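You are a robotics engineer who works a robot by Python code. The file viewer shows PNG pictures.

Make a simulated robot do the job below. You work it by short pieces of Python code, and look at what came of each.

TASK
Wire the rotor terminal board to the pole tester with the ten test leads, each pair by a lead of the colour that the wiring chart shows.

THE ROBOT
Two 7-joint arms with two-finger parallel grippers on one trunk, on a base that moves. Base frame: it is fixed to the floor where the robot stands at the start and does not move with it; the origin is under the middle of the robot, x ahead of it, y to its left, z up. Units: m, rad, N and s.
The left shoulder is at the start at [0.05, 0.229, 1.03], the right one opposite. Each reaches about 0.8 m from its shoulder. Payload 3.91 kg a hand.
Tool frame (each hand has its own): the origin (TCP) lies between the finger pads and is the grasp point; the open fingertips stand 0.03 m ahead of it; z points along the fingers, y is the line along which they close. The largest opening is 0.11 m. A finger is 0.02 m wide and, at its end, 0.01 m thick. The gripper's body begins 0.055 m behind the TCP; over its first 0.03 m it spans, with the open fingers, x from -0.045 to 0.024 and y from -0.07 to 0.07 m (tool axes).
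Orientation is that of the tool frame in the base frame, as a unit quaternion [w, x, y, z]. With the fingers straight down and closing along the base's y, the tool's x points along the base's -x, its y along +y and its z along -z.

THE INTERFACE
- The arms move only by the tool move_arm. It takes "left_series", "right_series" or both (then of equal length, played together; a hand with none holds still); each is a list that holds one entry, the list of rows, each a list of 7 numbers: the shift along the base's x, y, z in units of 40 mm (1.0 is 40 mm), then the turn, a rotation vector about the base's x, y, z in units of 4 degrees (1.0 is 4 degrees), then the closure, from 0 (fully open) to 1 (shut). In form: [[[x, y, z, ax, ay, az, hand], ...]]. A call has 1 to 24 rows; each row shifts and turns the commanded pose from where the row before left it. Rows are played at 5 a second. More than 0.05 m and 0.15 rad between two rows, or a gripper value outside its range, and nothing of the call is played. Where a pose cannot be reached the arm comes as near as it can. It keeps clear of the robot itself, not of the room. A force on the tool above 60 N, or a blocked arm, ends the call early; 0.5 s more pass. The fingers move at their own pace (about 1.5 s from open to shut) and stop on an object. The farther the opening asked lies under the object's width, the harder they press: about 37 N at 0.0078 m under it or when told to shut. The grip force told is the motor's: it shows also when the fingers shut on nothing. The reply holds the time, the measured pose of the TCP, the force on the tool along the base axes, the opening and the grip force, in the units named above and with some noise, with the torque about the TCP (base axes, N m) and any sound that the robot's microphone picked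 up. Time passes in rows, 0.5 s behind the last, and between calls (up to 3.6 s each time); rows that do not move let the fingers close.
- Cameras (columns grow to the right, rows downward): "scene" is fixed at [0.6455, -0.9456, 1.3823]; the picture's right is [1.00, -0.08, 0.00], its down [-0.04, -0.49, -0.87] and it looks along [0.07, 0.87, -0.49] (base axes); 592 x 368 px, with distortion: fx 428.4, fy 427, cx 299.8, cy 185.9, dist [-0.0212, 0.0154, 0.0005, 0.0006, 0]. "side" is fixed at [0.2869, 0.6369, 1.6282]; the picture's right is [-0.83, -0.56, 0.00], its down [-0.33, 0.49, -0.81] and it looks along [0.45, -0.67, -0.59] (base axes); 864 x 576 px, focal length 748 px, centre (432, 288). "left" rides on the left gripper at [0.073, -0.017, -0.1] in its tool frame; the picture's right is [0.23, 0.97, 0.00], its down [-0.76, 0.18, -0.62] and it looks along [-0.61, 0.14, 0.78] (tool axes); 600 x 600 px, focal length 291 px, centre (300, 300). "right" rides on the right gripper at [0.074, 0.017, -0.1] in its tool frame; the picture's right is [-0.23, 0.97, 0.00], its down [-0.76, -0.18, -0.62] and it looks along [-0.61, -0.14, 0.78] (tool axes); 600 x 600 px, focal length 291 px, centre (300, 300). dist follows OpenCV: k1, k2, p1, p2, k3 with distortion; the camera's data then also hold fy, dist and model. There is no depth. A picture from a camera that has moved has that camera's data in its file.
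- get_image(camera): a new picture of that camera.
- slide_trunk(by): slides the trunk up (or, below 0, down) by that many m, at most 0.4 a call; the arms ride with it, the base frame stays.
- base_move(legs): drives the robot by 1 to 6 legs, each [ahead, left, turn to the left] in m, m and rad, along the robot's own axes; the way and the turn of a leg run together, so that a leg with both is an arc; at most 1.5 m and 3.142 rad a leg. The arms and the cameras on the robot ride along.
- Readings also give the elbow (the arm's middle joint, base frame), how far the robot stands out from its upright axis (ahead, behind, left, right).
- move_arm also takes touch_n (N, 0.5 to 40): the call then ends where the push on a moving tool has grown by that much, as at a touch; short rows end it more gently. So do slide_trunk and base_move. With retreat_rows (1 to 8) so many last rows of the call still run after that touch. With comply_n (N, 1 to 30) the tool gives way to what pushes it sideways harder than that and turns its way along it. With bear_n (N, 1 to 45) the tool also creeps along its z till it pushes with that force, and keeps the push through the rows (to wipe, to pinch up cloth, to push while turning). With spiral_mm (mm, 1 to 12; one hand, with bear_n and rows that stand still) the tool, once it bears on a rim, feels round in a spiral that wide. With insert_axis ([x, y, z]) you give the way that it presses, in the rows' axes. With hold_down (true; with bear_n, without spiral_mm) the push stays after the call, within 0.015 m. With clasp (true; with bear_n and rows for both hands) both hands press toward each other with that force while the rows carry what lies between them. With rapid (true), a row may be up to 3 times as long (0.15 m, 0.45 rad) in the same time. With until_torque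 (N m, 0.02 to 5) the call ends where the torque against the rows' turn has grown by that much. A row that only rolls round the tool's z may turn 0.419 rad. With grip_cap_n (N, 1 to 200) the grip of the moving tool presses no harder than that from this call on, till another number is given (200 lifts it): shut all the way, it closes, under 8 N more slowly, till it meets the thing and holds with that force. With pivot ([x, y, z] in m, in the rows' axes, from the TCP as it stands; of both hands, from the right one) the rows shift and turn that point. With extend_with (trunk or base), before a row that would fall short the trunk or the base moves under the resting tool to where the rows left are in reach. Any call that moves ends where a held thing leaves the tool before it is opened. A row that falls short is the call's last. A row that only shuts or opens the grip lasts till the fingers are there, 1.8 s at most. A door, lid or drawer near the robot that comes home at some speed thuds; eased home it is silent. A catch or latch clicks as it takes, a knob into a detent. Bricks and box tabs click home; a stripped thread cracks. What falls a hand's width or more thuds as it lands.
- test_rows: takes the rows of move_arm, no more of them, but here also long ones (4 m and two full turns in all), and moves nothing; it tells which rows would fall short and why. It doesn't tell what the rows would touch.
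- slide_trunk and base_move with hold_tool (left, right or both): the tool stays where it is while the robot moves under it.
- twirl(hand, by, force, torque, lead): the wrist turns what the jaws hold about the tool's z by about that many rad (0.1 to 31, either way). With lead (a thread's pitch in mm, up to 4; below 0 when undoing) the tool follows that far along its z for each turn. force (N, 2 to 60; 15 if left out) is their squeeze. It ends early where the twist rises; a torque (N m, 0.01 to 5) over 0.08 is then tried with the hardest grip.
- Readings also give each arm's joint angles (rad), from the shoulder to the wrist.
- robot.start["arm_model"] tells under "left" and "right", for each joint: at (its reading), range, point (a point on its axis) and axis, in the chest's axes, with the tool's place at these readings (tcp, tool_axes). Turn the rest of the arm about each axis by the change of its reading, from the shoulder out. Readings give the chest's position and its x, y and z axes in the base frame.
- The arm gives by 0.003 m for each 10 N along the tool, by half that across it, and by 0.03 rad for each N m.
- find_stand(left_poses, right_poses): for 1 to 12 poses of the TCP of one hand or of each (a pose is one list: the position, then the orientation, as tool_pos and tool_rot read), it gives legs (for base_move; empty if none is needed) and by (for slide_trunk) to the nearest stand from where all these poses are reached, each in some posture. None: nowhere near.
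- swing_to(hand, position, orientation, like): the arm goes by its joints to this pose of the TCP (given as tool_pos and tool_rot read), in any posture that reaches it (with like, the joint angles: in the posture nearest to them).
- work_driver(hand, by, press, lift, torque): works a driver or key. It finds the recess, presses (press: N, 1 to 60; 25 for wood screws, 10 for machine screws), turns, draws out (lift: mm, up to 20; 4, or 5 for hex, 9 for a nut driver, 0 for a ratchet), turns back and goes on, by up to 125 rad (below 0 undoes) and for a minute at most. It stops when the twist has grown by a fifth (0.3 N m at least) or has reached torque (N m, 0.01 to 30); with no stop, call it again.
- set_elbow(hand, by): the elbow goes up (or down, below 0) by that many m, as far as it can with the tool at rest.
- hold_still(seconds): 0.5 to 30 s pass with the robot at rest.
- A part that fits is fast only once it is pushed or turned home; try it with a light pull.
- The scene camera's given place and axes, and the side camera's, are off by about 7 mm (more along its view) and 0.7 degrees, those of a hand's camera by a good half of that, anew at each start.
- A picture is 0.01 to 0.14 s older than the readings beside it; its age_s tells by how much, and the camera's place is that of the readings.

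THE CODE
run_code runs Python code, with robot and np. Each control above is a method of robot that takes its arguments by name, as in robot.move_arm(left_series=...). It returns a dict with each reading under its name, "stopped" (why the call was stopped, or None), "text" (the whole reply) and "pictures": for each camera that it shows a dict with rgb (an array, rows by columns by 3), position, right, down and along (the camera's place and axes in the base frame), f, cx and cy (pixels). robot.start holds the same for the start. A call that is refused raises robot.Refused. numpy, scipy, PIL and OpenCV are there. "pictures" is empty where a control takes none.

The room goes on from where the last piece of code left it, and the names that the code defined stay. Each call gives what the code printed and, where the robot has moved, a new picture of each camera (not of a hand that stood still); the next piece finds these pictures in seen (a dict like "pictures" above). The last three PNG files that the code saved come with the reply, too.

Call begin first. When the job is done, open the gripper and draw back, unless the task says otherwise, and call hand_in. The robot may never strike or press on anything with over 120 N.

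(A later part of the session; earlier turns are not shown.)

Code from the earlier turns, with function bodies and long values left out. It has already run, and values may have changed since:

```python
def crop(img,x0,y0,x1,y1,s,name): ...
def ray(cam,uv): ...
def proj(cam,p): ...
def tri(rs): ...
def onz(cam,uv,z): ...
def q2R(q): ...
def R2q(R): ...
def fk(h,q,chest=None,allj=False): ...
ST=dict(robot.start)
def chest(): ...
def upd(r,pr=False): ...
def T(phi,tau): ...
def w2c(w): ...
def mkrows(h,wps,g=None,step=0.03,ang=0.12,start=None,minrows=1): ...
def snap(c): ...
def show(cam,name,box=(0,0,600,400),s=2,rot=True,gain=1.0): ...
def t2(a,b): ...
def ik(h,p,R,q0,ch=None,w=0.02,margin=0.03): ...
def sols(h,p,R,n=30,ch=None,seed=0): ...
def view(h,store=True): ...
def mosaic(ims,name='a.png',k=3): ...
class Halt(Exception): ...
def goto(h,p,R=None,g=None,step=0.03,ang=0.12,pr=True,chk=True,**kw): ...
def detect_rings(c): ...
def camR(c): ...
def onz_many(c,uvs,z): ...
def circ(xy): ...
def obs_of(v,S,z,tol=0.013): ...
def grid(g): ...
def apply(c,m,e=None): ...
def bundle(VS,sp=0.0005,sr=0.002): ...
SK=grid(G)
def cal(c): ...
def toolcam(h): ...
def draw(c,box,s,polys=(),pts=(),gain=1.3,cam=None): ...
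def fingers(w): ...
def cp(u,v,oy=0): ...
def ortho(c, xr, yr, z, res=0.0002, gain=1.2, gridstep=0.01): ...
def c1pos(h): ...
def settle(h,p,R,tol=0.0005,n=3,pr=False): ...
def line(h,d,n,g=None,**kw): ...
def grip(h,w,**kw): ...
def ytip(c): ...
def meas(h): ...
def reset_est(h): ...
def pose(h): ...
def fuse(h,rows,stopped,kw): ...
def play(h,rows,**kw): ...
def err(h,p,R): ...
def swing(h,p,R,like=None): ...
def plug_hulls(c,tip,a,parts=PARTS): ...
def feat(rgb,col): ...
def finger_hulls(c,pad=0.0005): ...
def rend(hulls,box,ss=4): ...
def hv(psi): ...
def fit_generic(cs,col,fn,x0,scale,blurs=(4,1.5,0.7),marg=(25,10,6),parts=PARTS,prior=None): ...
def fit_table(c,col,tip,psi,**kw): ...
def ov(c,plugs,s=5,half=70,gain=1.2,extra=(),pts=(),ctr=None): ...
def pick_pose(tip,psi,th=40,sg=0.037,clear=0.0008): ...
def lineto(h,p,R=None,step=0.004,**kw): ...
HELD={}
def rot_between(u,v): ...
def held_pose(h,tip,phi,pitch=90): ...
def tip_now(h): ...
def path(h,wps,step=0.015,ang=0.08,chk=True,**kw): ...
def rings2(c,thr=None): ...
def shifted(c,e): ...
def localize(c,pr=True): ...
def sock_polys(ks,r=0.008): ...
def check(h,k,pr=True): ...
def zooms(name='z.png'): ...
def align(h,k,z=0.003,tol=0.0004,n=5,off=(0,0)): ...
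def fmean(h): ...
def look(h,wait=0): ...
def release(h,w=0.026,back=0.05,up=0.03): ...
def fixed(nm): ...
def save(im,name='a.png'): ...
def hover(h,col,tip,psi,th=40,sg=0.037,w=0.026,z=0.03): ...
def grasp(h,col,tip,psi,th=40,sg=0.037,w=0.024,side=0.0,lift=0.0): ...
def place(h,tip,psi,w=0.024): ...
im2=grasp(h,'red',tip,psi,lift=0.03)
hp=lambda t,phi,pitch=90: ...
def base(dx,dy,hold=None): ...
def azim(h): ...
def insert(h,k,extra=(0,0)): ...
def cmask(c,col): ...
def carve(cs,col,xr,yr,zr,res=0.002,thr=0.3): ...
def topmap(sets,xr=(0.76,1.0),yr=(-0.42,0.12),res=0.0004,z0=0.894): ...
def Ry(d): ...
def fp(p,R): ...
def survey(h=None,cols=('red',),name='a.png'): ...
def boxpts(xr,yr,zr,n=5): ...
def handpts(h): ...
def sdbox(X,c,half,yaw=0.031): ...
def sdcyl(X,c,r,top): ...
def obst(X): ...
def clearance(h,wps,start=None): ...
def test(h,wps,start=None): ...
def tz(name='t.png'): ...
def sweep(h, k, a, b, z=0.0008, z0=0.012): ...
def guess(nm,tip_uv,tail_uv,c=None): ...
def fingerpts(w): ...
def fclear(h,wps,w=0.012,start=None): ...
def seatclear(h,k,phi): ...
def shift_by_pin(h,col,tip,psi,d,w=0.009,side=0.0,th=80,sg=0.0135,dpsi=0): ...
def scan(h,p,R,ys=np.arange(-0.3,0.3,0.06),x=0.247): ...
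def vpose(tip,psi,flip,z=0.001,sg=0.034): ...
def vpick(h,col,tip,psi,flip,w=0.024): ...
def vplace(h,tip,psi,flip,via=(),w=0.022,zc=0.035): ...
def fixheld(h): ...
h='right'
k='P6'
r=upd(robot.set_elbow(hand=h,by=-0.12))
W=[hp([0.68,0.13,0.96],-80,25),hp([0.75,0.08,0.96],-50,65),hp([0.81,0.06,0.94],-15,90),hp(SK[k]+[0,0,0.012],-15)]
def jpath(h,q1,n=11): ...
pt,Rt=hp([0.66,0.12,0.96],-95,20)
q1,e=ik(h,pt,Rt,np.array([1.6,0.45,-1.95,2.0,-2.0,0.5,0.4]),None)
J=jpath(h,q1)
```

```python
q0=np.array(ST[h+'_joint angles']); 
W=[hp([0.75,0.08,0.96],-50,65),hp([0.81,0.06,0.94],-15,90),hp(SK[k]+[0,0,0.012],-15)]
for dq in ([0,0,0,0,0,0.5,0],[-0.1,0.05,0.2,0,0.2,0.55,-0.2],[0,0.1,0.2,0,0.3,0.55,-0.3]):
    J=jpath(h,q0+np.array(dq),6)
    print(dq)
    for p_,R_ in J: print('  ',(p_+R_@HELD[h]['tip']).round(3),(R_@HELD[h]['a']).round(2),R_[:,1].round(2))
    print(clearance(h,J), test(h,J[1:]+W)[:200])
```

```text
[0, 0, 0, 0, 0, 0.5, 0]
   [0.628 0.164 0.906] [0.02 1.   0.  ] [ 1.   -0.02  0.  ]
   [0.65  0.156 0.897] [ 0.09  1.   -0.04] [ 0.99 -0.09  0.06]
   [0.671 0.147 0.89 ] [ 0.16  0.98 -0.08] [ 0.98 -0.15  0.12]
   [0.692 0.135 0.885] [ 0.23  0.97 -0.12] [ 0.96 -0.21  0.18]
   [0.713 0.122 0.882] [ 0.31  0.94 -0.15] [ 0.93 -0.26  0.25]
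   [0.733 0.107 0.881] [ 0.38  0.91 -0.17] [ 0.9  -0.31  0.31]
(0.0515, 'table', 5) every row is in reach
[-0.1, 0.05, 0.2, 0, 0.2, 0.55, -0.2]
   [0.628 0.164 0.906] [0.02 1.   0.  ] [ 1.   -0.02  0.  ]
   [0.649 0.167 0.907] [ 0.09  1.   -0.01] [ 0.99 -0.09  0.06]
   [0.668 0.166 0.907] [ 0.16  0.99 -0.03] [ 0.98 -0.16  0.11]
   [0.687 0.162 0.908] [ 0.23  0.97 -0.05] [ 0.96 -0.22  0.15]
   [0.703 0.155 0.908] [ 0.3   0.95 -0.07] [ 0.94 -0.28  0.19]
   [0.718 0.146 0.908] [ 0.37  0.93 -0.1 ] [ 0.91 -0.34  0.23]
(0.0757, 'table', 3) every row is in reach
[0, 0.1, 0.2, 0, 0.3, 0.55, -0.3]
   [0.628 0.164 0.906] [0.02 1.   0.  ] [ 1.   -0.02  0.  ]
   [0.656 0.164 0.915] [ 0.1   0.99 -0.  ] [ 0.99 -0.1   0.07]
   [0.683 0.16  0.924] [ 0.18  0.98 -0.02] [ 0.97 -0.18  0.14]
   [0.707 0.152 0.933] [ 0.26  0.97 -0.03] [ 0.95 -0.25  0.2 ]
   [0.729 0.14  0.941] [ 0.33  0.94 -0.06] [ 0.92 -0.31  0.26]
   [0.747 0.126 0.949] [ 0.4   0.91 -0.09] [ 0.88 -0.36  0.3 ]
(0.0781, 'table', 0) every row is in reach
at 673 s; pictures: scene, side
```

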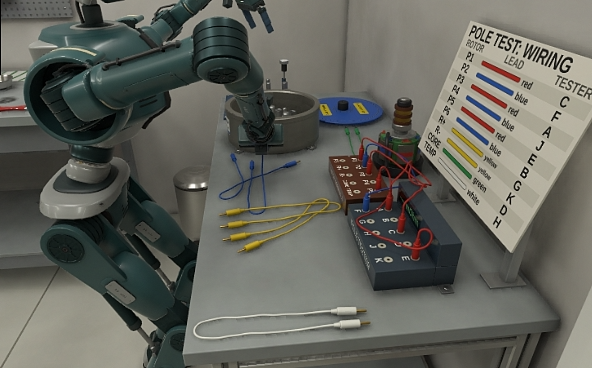

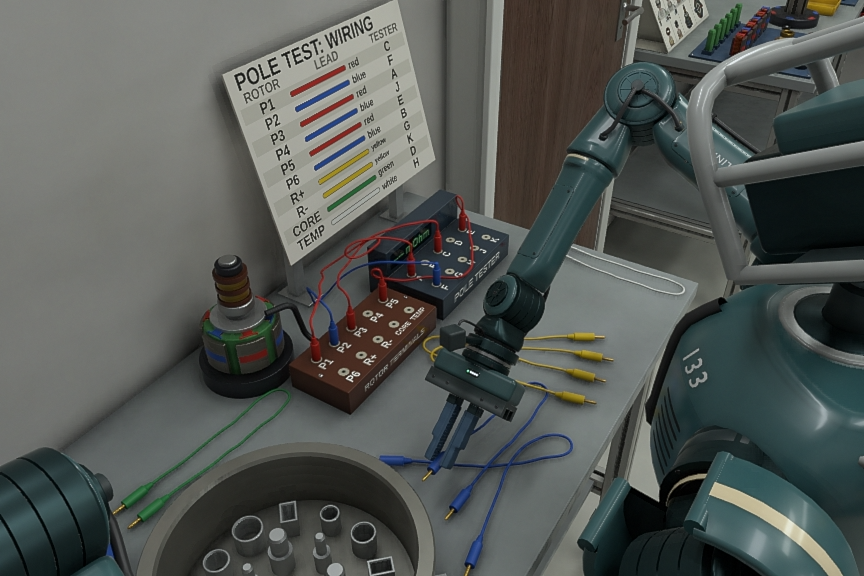

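```python
path(h,J[1:],step=0.012)
path(h,W,step=0.012)
c,t,a,im2=check(h,k); save(im2,'i.png'); tz()
```

```text
right at [0.7197 0.0802 0.9736] q [1.969, 0.443, -2.175, 1.998, -2.323, 0.464, 0.813] F [-0.7, 0.1, -0.9] w 0.0113
right at [0.8185 0.0666 0.9607] q [1.958, -0.031, -2.22, 1.45, -1.827, 1.091, -1.276] F [0.1, -0.7, -0.2] w 0.011
loc ['P6', 'Rp', 'Rm', 'CORE'] d mm [ 0.  -0.2 -0.3] deg [-0.03 -0.    0.04] rms px 0.04
tip-socket mm [-0.7  0.1 11.6] axis [-0.001 -0.001 -1.   ] F [0.1, -0.7, -0.2] w 0.011
at 684 s; pictures: scene, right, side, i.png, t.png
```

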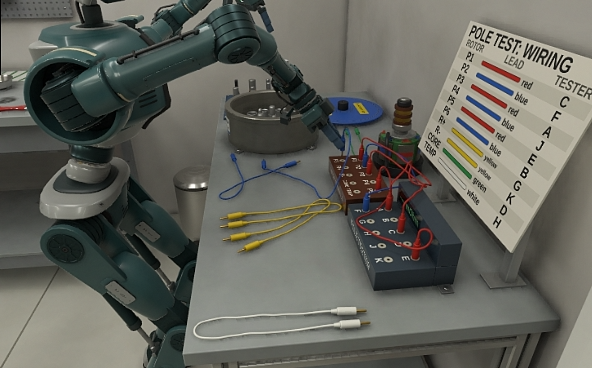

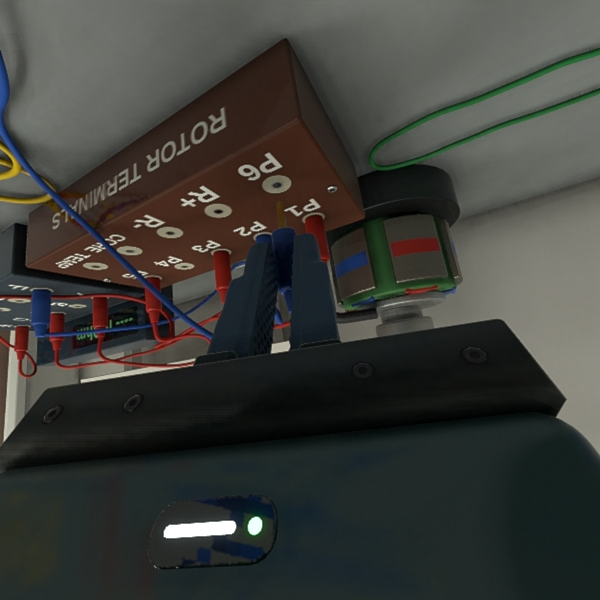

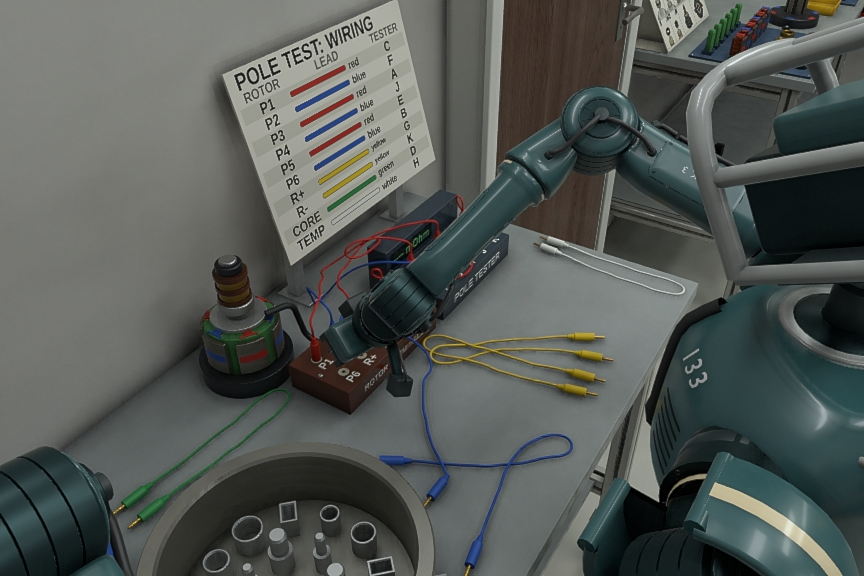

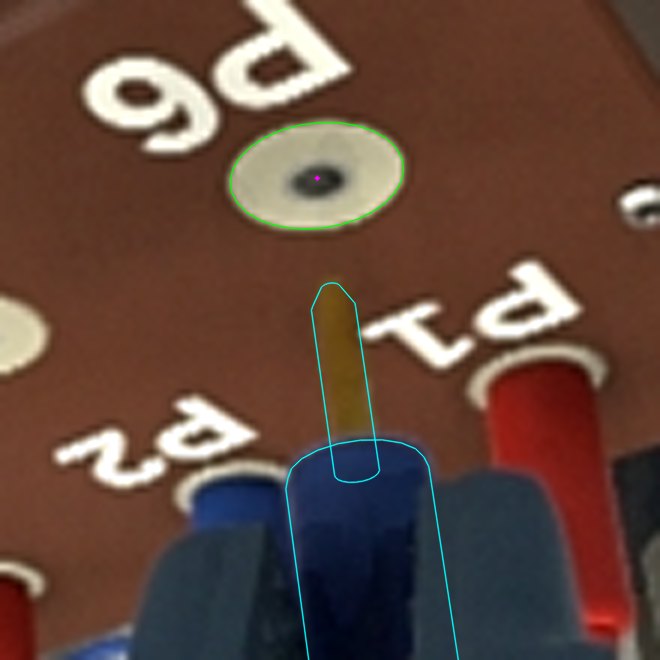

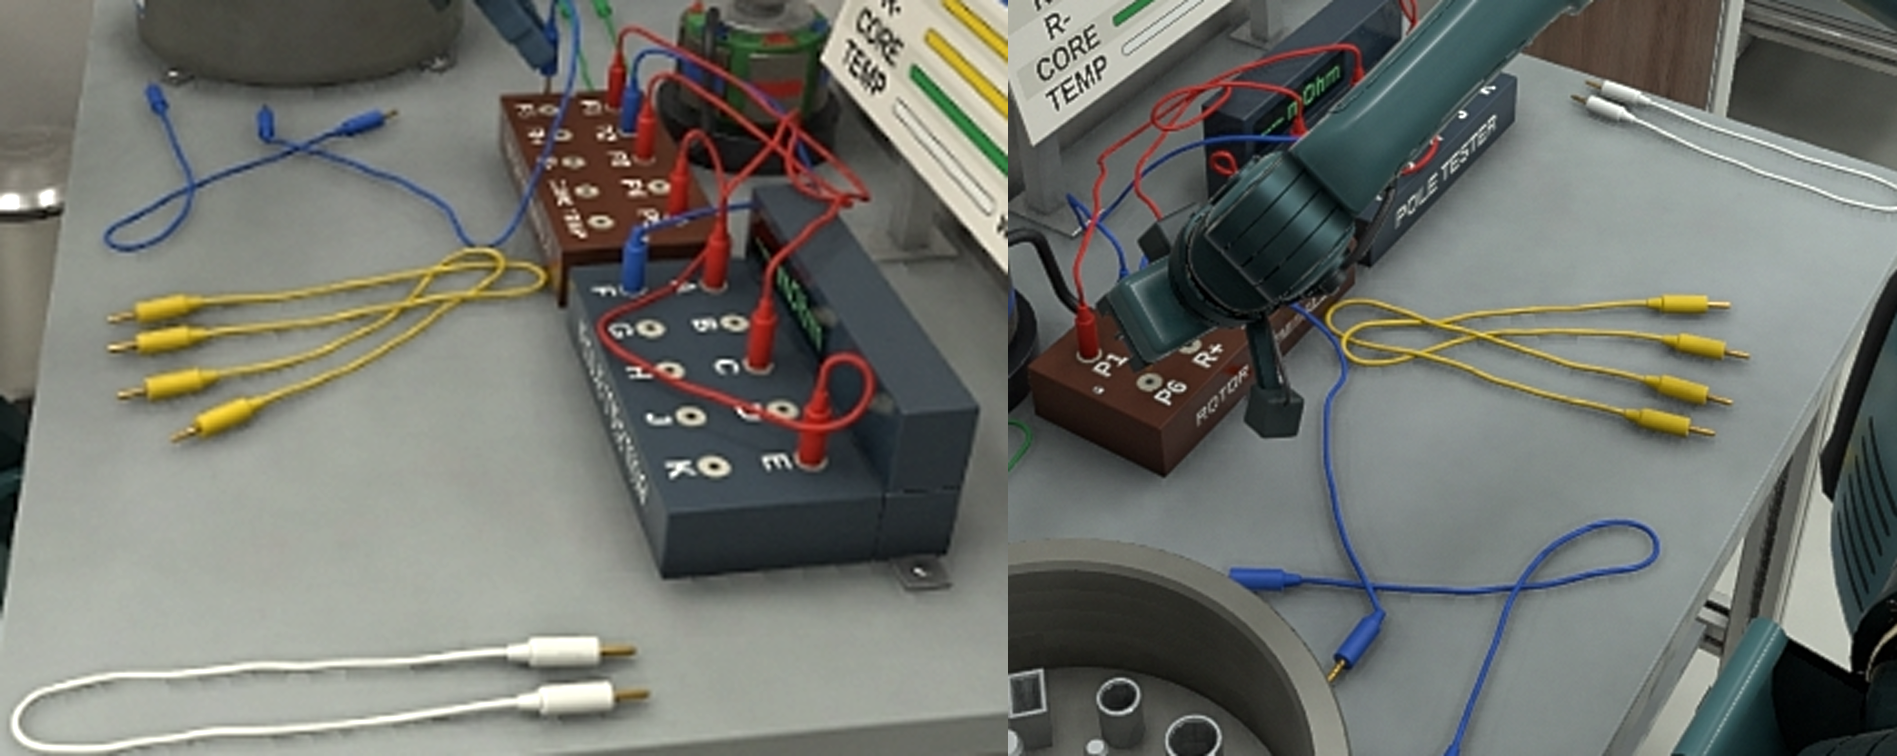

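```python
insert(h,k); release(h); tz()
```

```text
tip-target [-1.5  0.6  8.6]
  tip-target [ 0.  -0.4  0.1]
  entry [ 1.1 -0.6 -4. ] [-2.2, 0.1, 0.7]
   >> heard: snap
  end [  1.5  -0.8 -18.2] along/lat 1.7 -0.3 F [-3.7  1.  16.4] snap True steps 11
unloaded [-1.9, 0.1, 1.5]
at 699 s; pictures: scene, right, side, i.png, t.png
```

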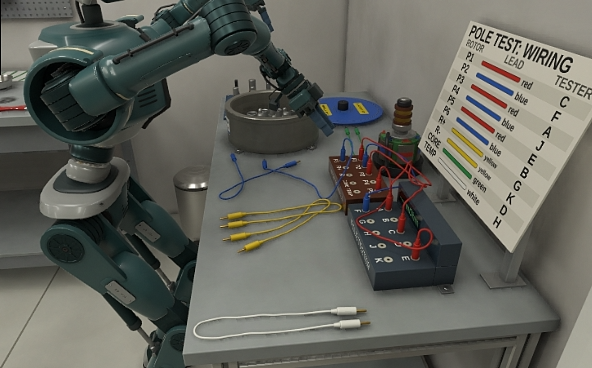

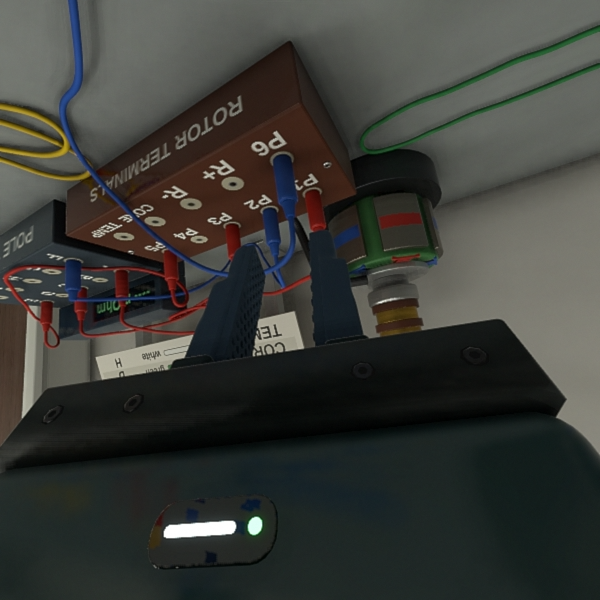

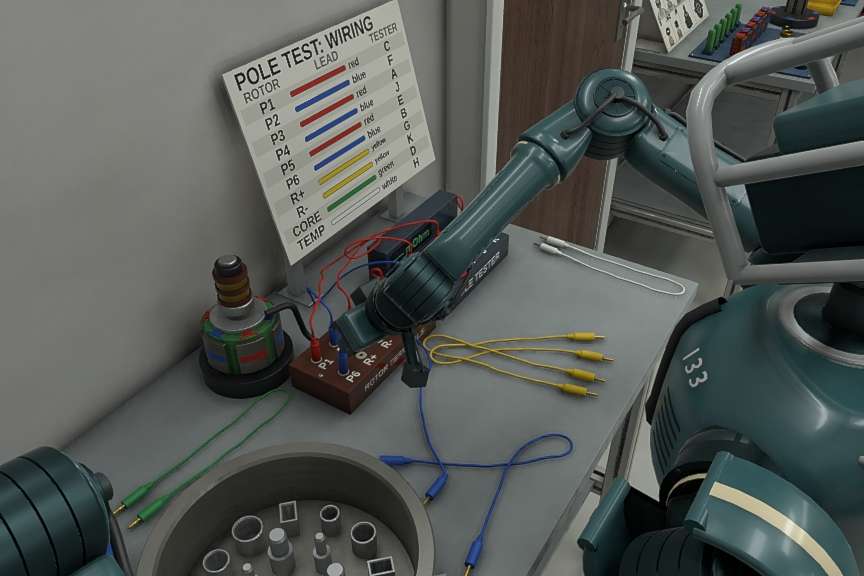

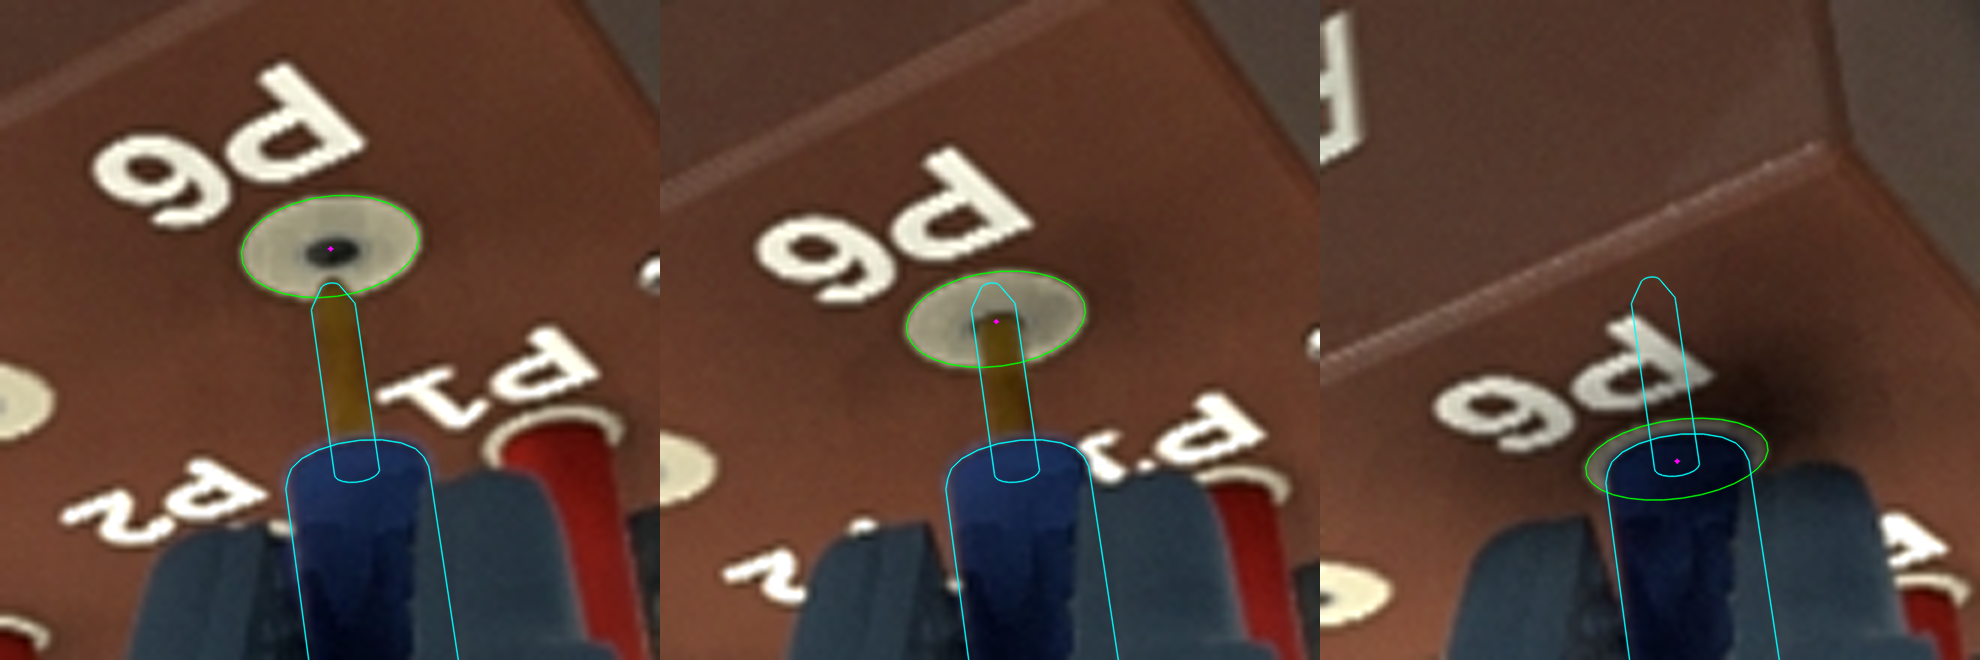

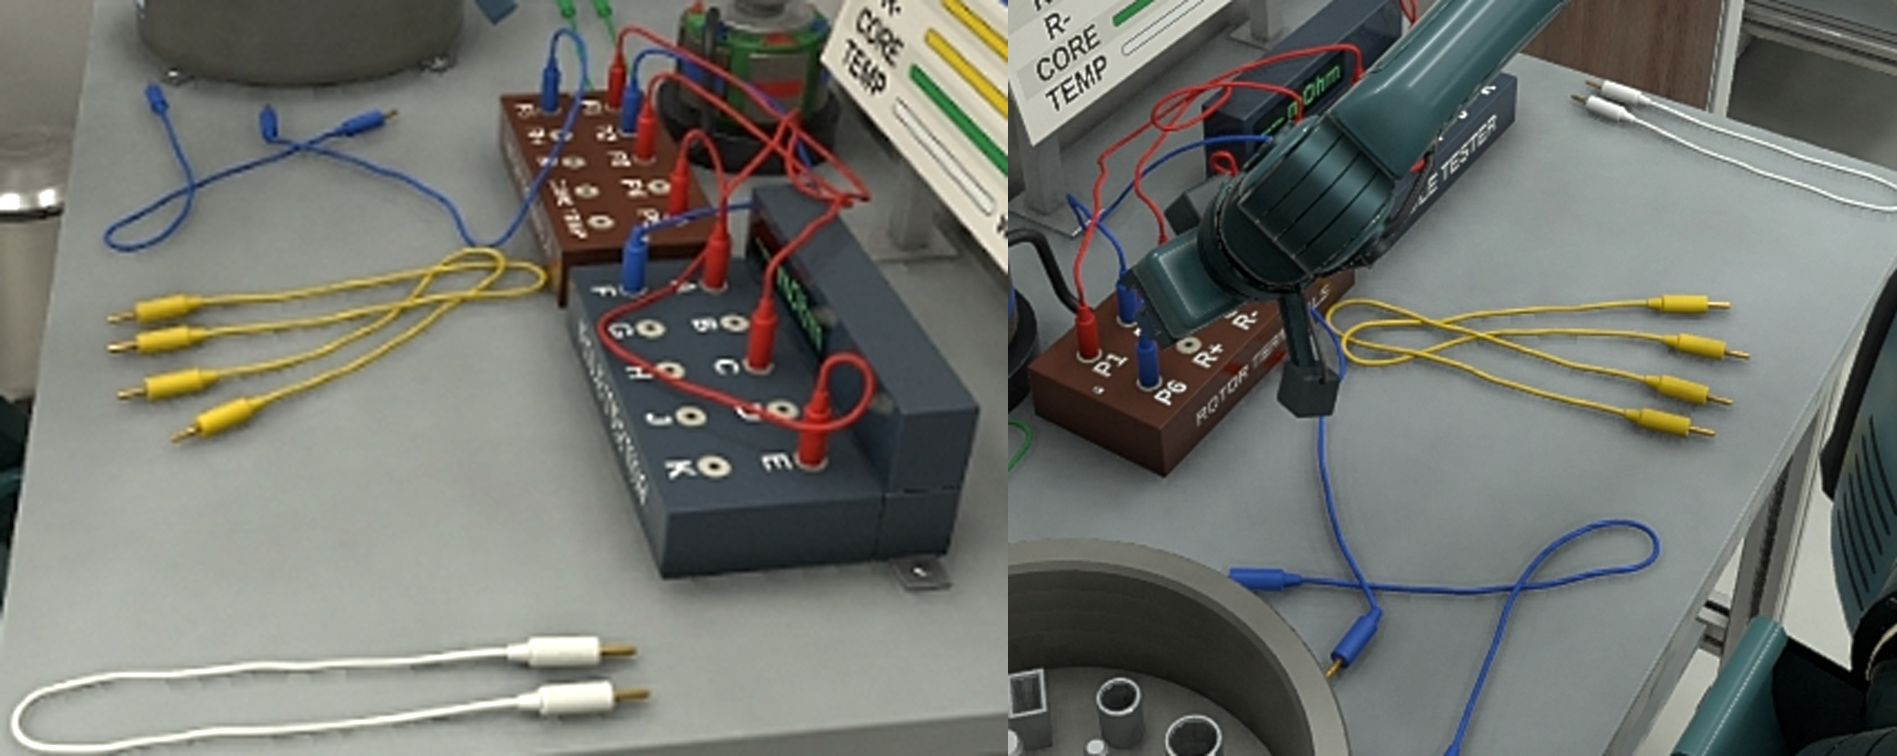

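```python
tip,psi=guess('side',(425,503),(446,474))
p,R=pick_pose(tip,psi); scan(h,p,R,ys=np.arange(-0.18,0.13,0.06)); print(ST[h+'_joint angles'],ST[h+'_elbow'])
for ph in (-20,-10,0,10,20): print(ph, end=' '); HELD[h]=dict(tip=np.array([0.0187,0,0.0557]),a=np.array([0.6428,0,0.766]),col='blue'); print(seatclear(h,'B',ph))
HELD[h]=None
```

```text
guess [0.6295 0.1598 0.8558] 93.4418100464112 0.05272858661847974
-0.18 A (np.float64(0.03), array([ 1.67, -0.37, -2.26,  1.19, -0.07,  0.2 , -1.22])) B (np.float64(0.06), array([ 1.63, -0.34, -2.19,  1.19,  2.73, -0.22,  2.18]))
-0.12 A (np.float64(0.14), array([ 1.79, -0.26, -2.36,  1.43,  0.78,  0.17, -2.04])) B (np.float64(0.12), array([ 1.68, -0.16, -2.2 ,  1.43,  2.74, -0.14,  2.12]))
-0.06 A (np.float64(0.25), array([ 1.78, -0.05, -2.32,  1.61,  0.63,  0.12, -2.05])) B (np.float64(0.1), array([ 1.7 ,  0.02, -2.22,  1.61,  2.76, -0.11,  2.01]))
0.0 A (np.float64(0.23), array([ 1.79,  0.14, -2.33,  1.75,  0.5 ,  0.12, -2.05])) B (np.float64(0.11), array([ 1.72,  0.2 , -2.24,  1.75,  2.75, -0.12,  1.91]))
0.06 A (np.float64(0.19), array([ 1.81,  0.32, -2.38,  1.86,  0.37,  0.16, -2.03])) B (np.float64(0.12), array([ 1.73,  0.39, -2.27,  1.86,  2.74, -0.16,  1.81]))
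0.12 A (np.float64(0.12), array([ 1.84,  0.49, -2.44,  1.92,  0.22,  0.23, -2.  ])) B (np.float64(0.08), array([ 1.75,  0.57, -2.31,  1.92,  2.78, -0.24,  1.66]))
[2.011, 0.016, -2.107, 1.564, -1.827, 1.213, -1.26] [0.5824, -0.1537, 1.2729]
-20 ((0.0046, 'A', 0), (0.0215, 'plugF', 0))
-10 ((0.0076, 'A', 0), (0.0234, 'plugF', 0))
0 ((0.0095, 'A', 0), (0.0272, 'plugF', 0))
10 ((0.008, 'C', 0), (0.0326, 'plugF', 0))
20 ((0.0057, 'C', 0), (0.038, 'plugF', 0))
at 699 s; pictures: none, as the robot has not moved
```

```python
def elb(z,h='right'):
    d=z-ST[h+'_elbow'][2]
    if abs(d)>0.01: upd(robot.set_elbow(hand=h,by=float(d)))
    print('elbow',ST[h+'_elbow'],ST[h+'_joint angles'])
path(h,[(np.array([0.70,0.08,1.03]),T(-60,0))],step=0.03,ang=0.12); elb(1.16)
path(h,[(p+[0,0,0.07],R)],step=0.025,ang=0.1); elb(1.15)
tip,psi,im=hover(h,'blue',tip,psi); save(im,'i.png'); print(ST[h+'_joint angles'],ST[h+'_elbow'])
```

```text
right at [0.7004 0.0792 1.0297] q [1.937, 0.162, -1.82, 1.475, -1.183, 1.435, -0.853] F [-0.4, 0.0, 0.2] w 0.0262
elbow [0.6049, -0.2039, 1.1721] [1.618, 0.18, -1.422, 1.482, -1.534, 1.735, -0.785]
right at [0.6326 0.1061 0.9474] q [1.045, 0.572, -1.236, 1.948, -1.625, 0.939, -0.45] F [0.4, -0.4, 0.1] w 0.0262
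elbow [0.5697, -0.3175, 1.1584] [1.593, 0.574, -1.883, 1.946, -1.234, 0.463, -0.552]
plug [0.631  0.1651 0.8558] 91.8 q 0.045
[1.525, 0.548, -1.915, 1.904, -1.279, 0.424, -0.578] [0.5706, -0.3096, 1.1313]
at 708 s; pictures: scene, right, side, i.png
```

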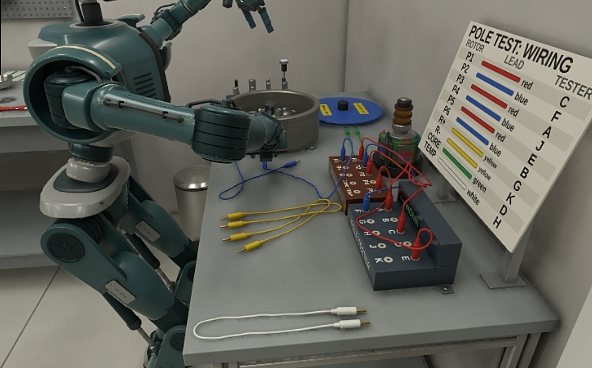

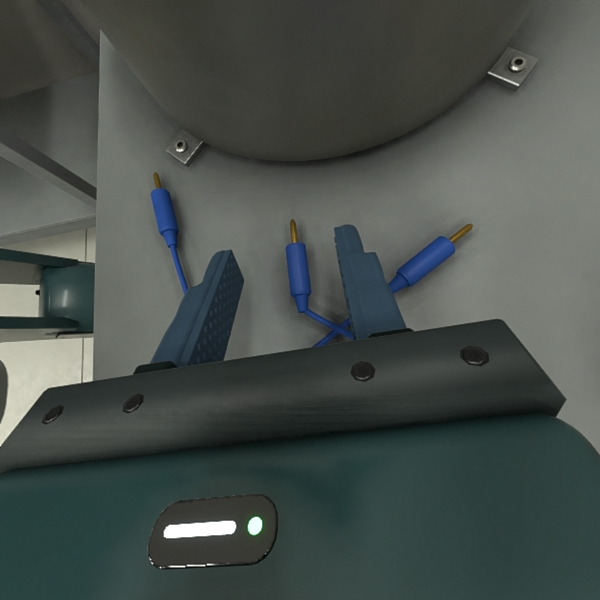

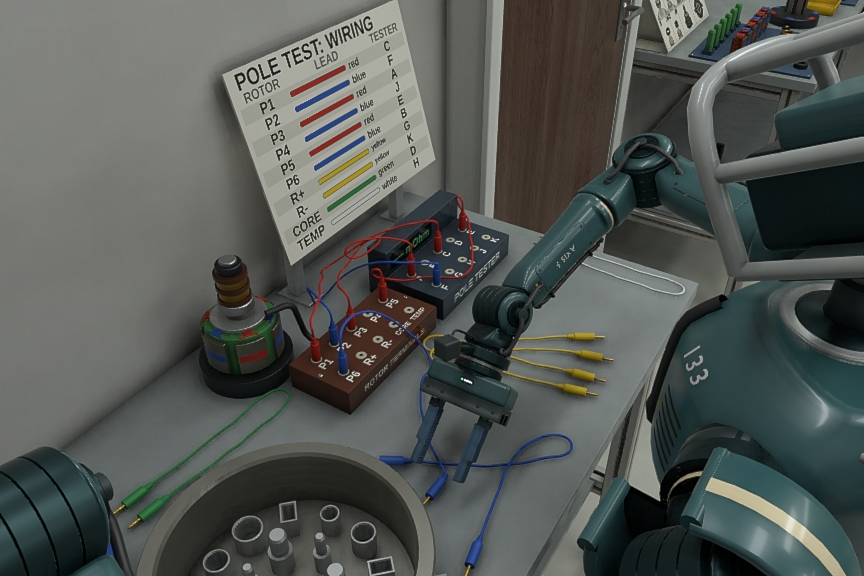

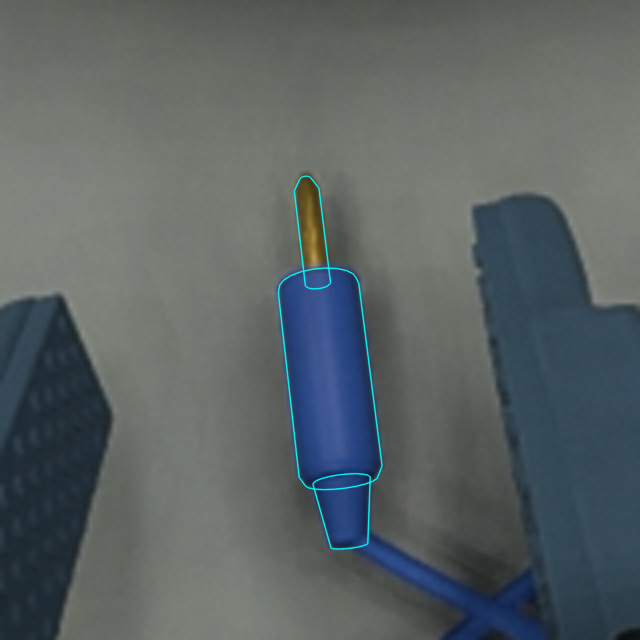

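```python
im=grasp(h,'blue',tip,psi,lift=0.05); fixheld(h); save(im,'i.png')
k='B'
W1=[hp([0.70,0.12,1.0],-80,25),hp([0.80,0.08,1.14],-45,70),hp([0.90,0.03,1.235],-20,90)]
W2=[hp([0.95,-0.04,1.22],-10,90),hp([0.96,-0.12,1.17],-5,90),hp([0.955,-0.2,1.08],0,90)]
print(test(h,W1+W2))
path(h,W1,step=0.015); zooms()
```

```text
held {'tip': array([0.0174, 0.0004, 0.0544]), 'a': array([0.6431, 0.0082, 0.7657]), 'col': 'blue'} w 0.0113 q 0.018 c1 height 1.0 F [-0.3, 0.4, 0.5]
every row is in reach
right at [0.8814 0.0368 1.2882] q [2.206, -0.176, -1.908, 0.531, -1.478, 1.52, -2.161] F [-0.3, 0.0, -0.8] w 0.0112
at 723 s; pictures: scene, right, side, i.png, z.png
```

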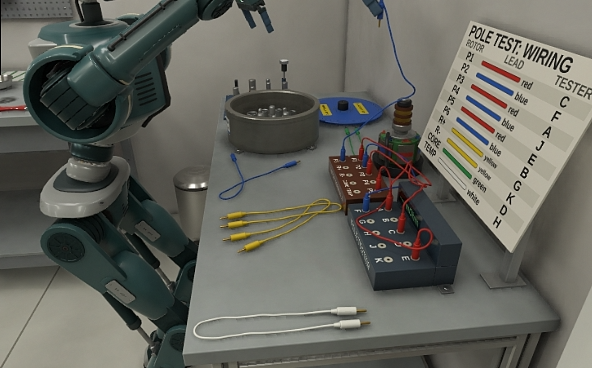

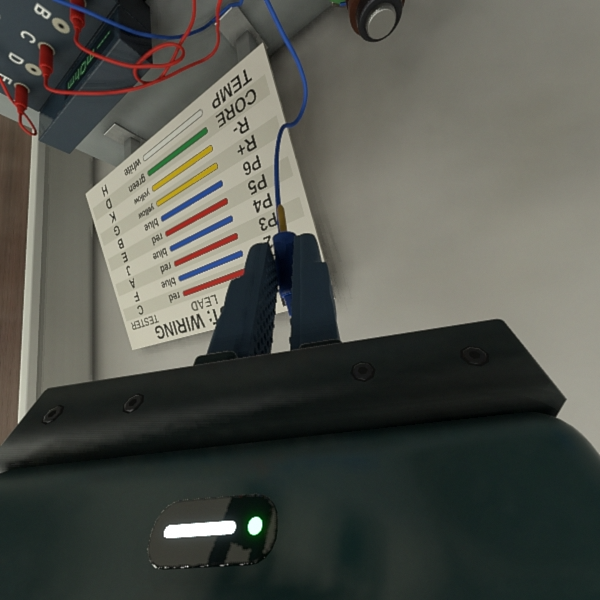

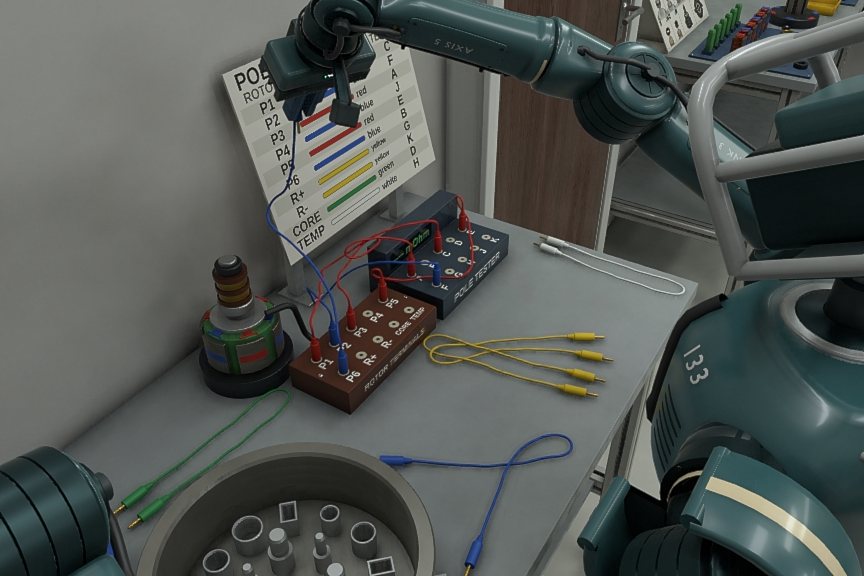

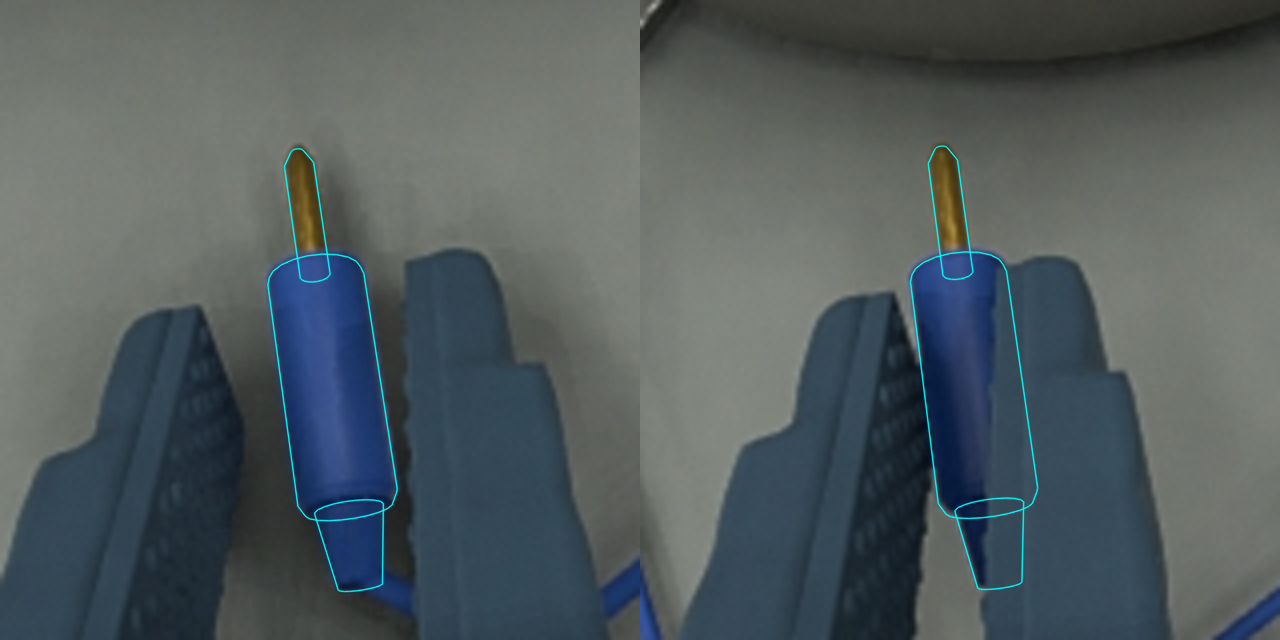

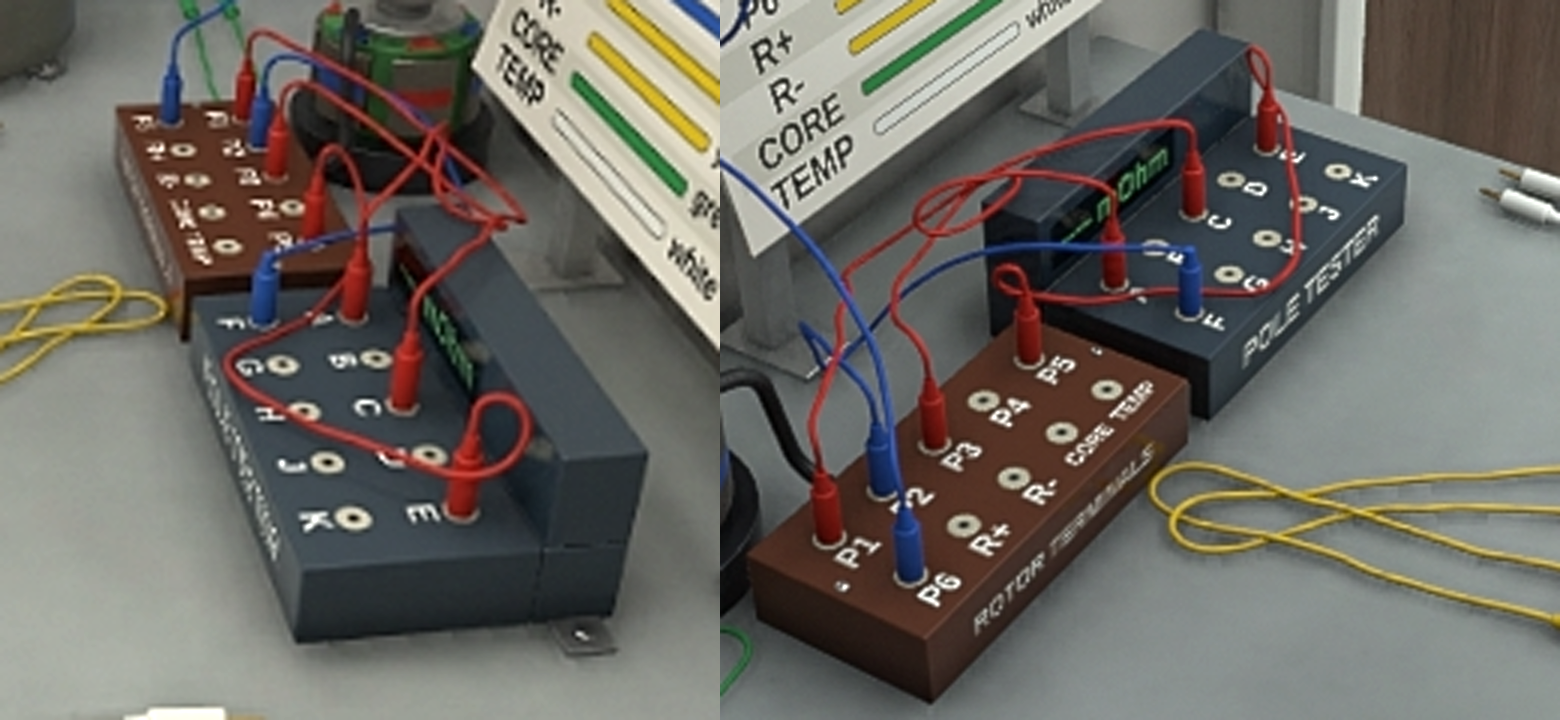

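```python
W2=[hp([0.905,-0.06,1.20],-12,90),hp([0.915,-0.14,1.13],-5,90),hp([0.92,-0.21,1.04],0,90),hp(SK[k]+[0,0,0.075],0)]
path(h,W2,step=0.012); zooms()
```

```text
right at [ 0.8773 -0.2309  1.0221] q [1.99, 0.838, -2.133, 1.562, -1.819, 0.812, -2.26] F [-0.4, 0.2, -0.8] w 0.0112
at 731 s; pictures: scene, right, side, z.png
```

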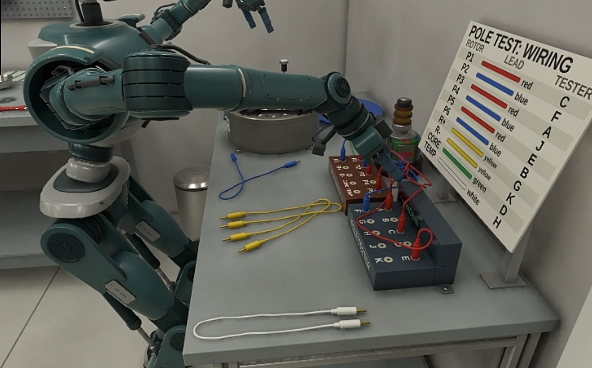

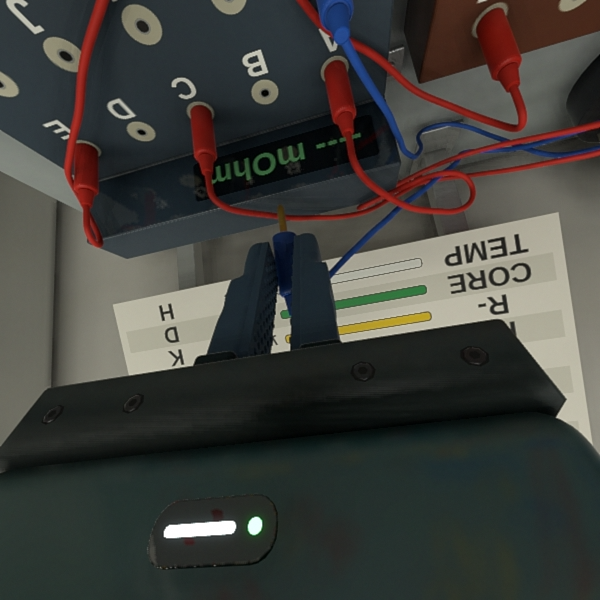

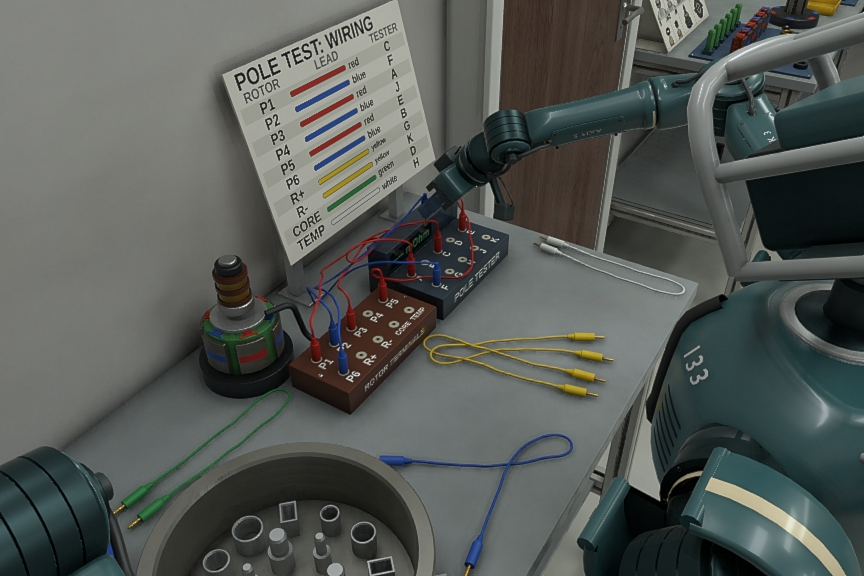

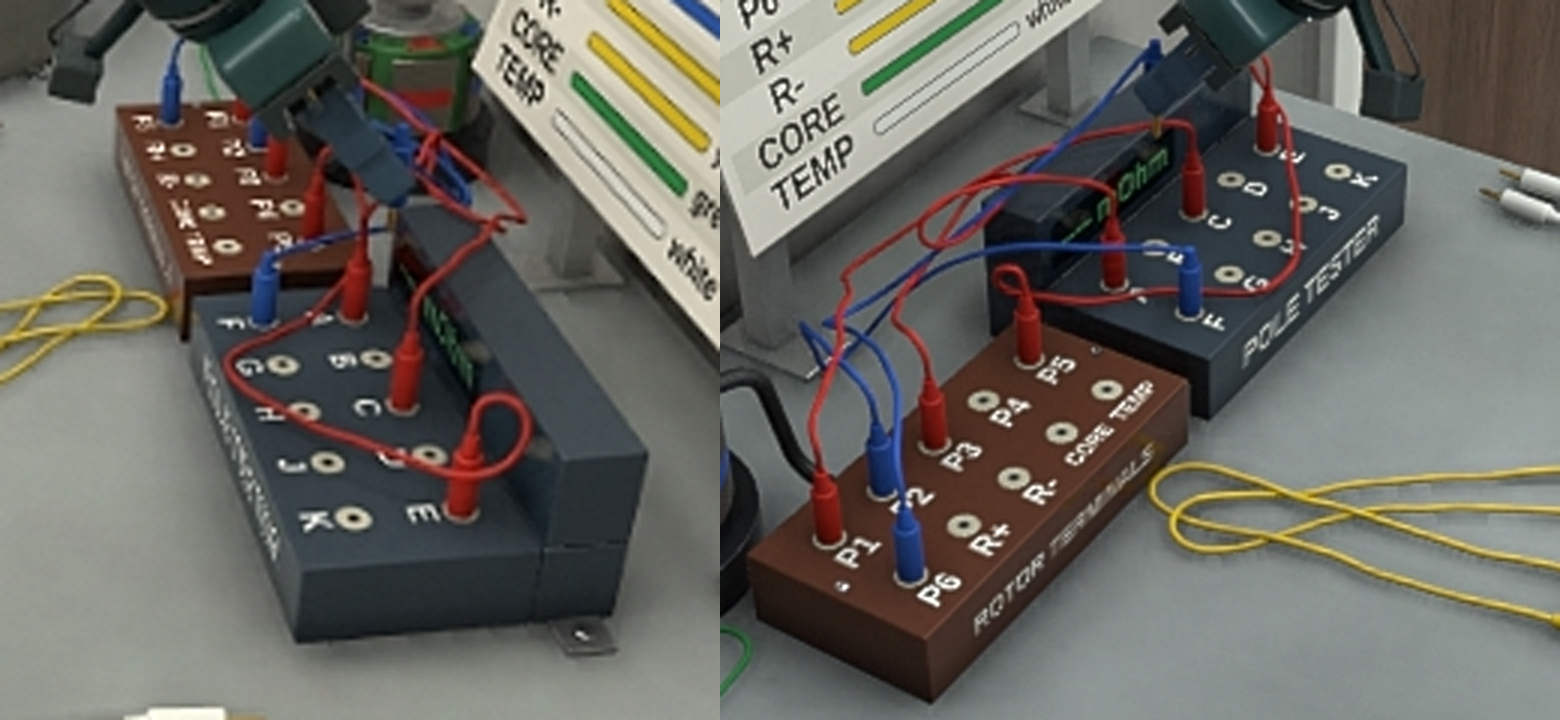

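```python
path(h,[hp(SK[k]+[0,0,0.012],0)],step=0.006,touch_n=4)
c,t,a,im2=check(h,k)
insert(h,k)
```

```text
right at [ 0.8772 -0.2306  0.9585] q [1.861, 0.82, -2.154, 1.545, -1.965, 0.714, -2.145] F [0.8, -0.3, 0.2] w 0.0112
loc ['B', 'D', 'G', 'H'] d mm [-0.1 -0.3 -0.4] deg [ 0.01 -0.04  0.02] rms px 0.07
tip-socket mm [-0.2 -0.1 11.3] axis [ 0.     0.001 -1.   ] F [0.8, -0.3, 0.2] w 0.0112
  tip-target [-1.2  0.2  8.3]
  tip-target [-0.6 -0.1 -0.8]
  tip-target [0.5 0.9 0.2]
  tip-target [ 0.4 -0.1  0.1]
  entry [ 0.7 -0.1 -4.4] [-0.4, 2.6, 1.5]
   >> heard: snap
  end [  1.   -0.1 -17.9] along/lat 1.0 -0.1 F [-2.5  1.2 14.8] snap True steps 11
at 745 s; pictures: scene, right, side, i.png
```

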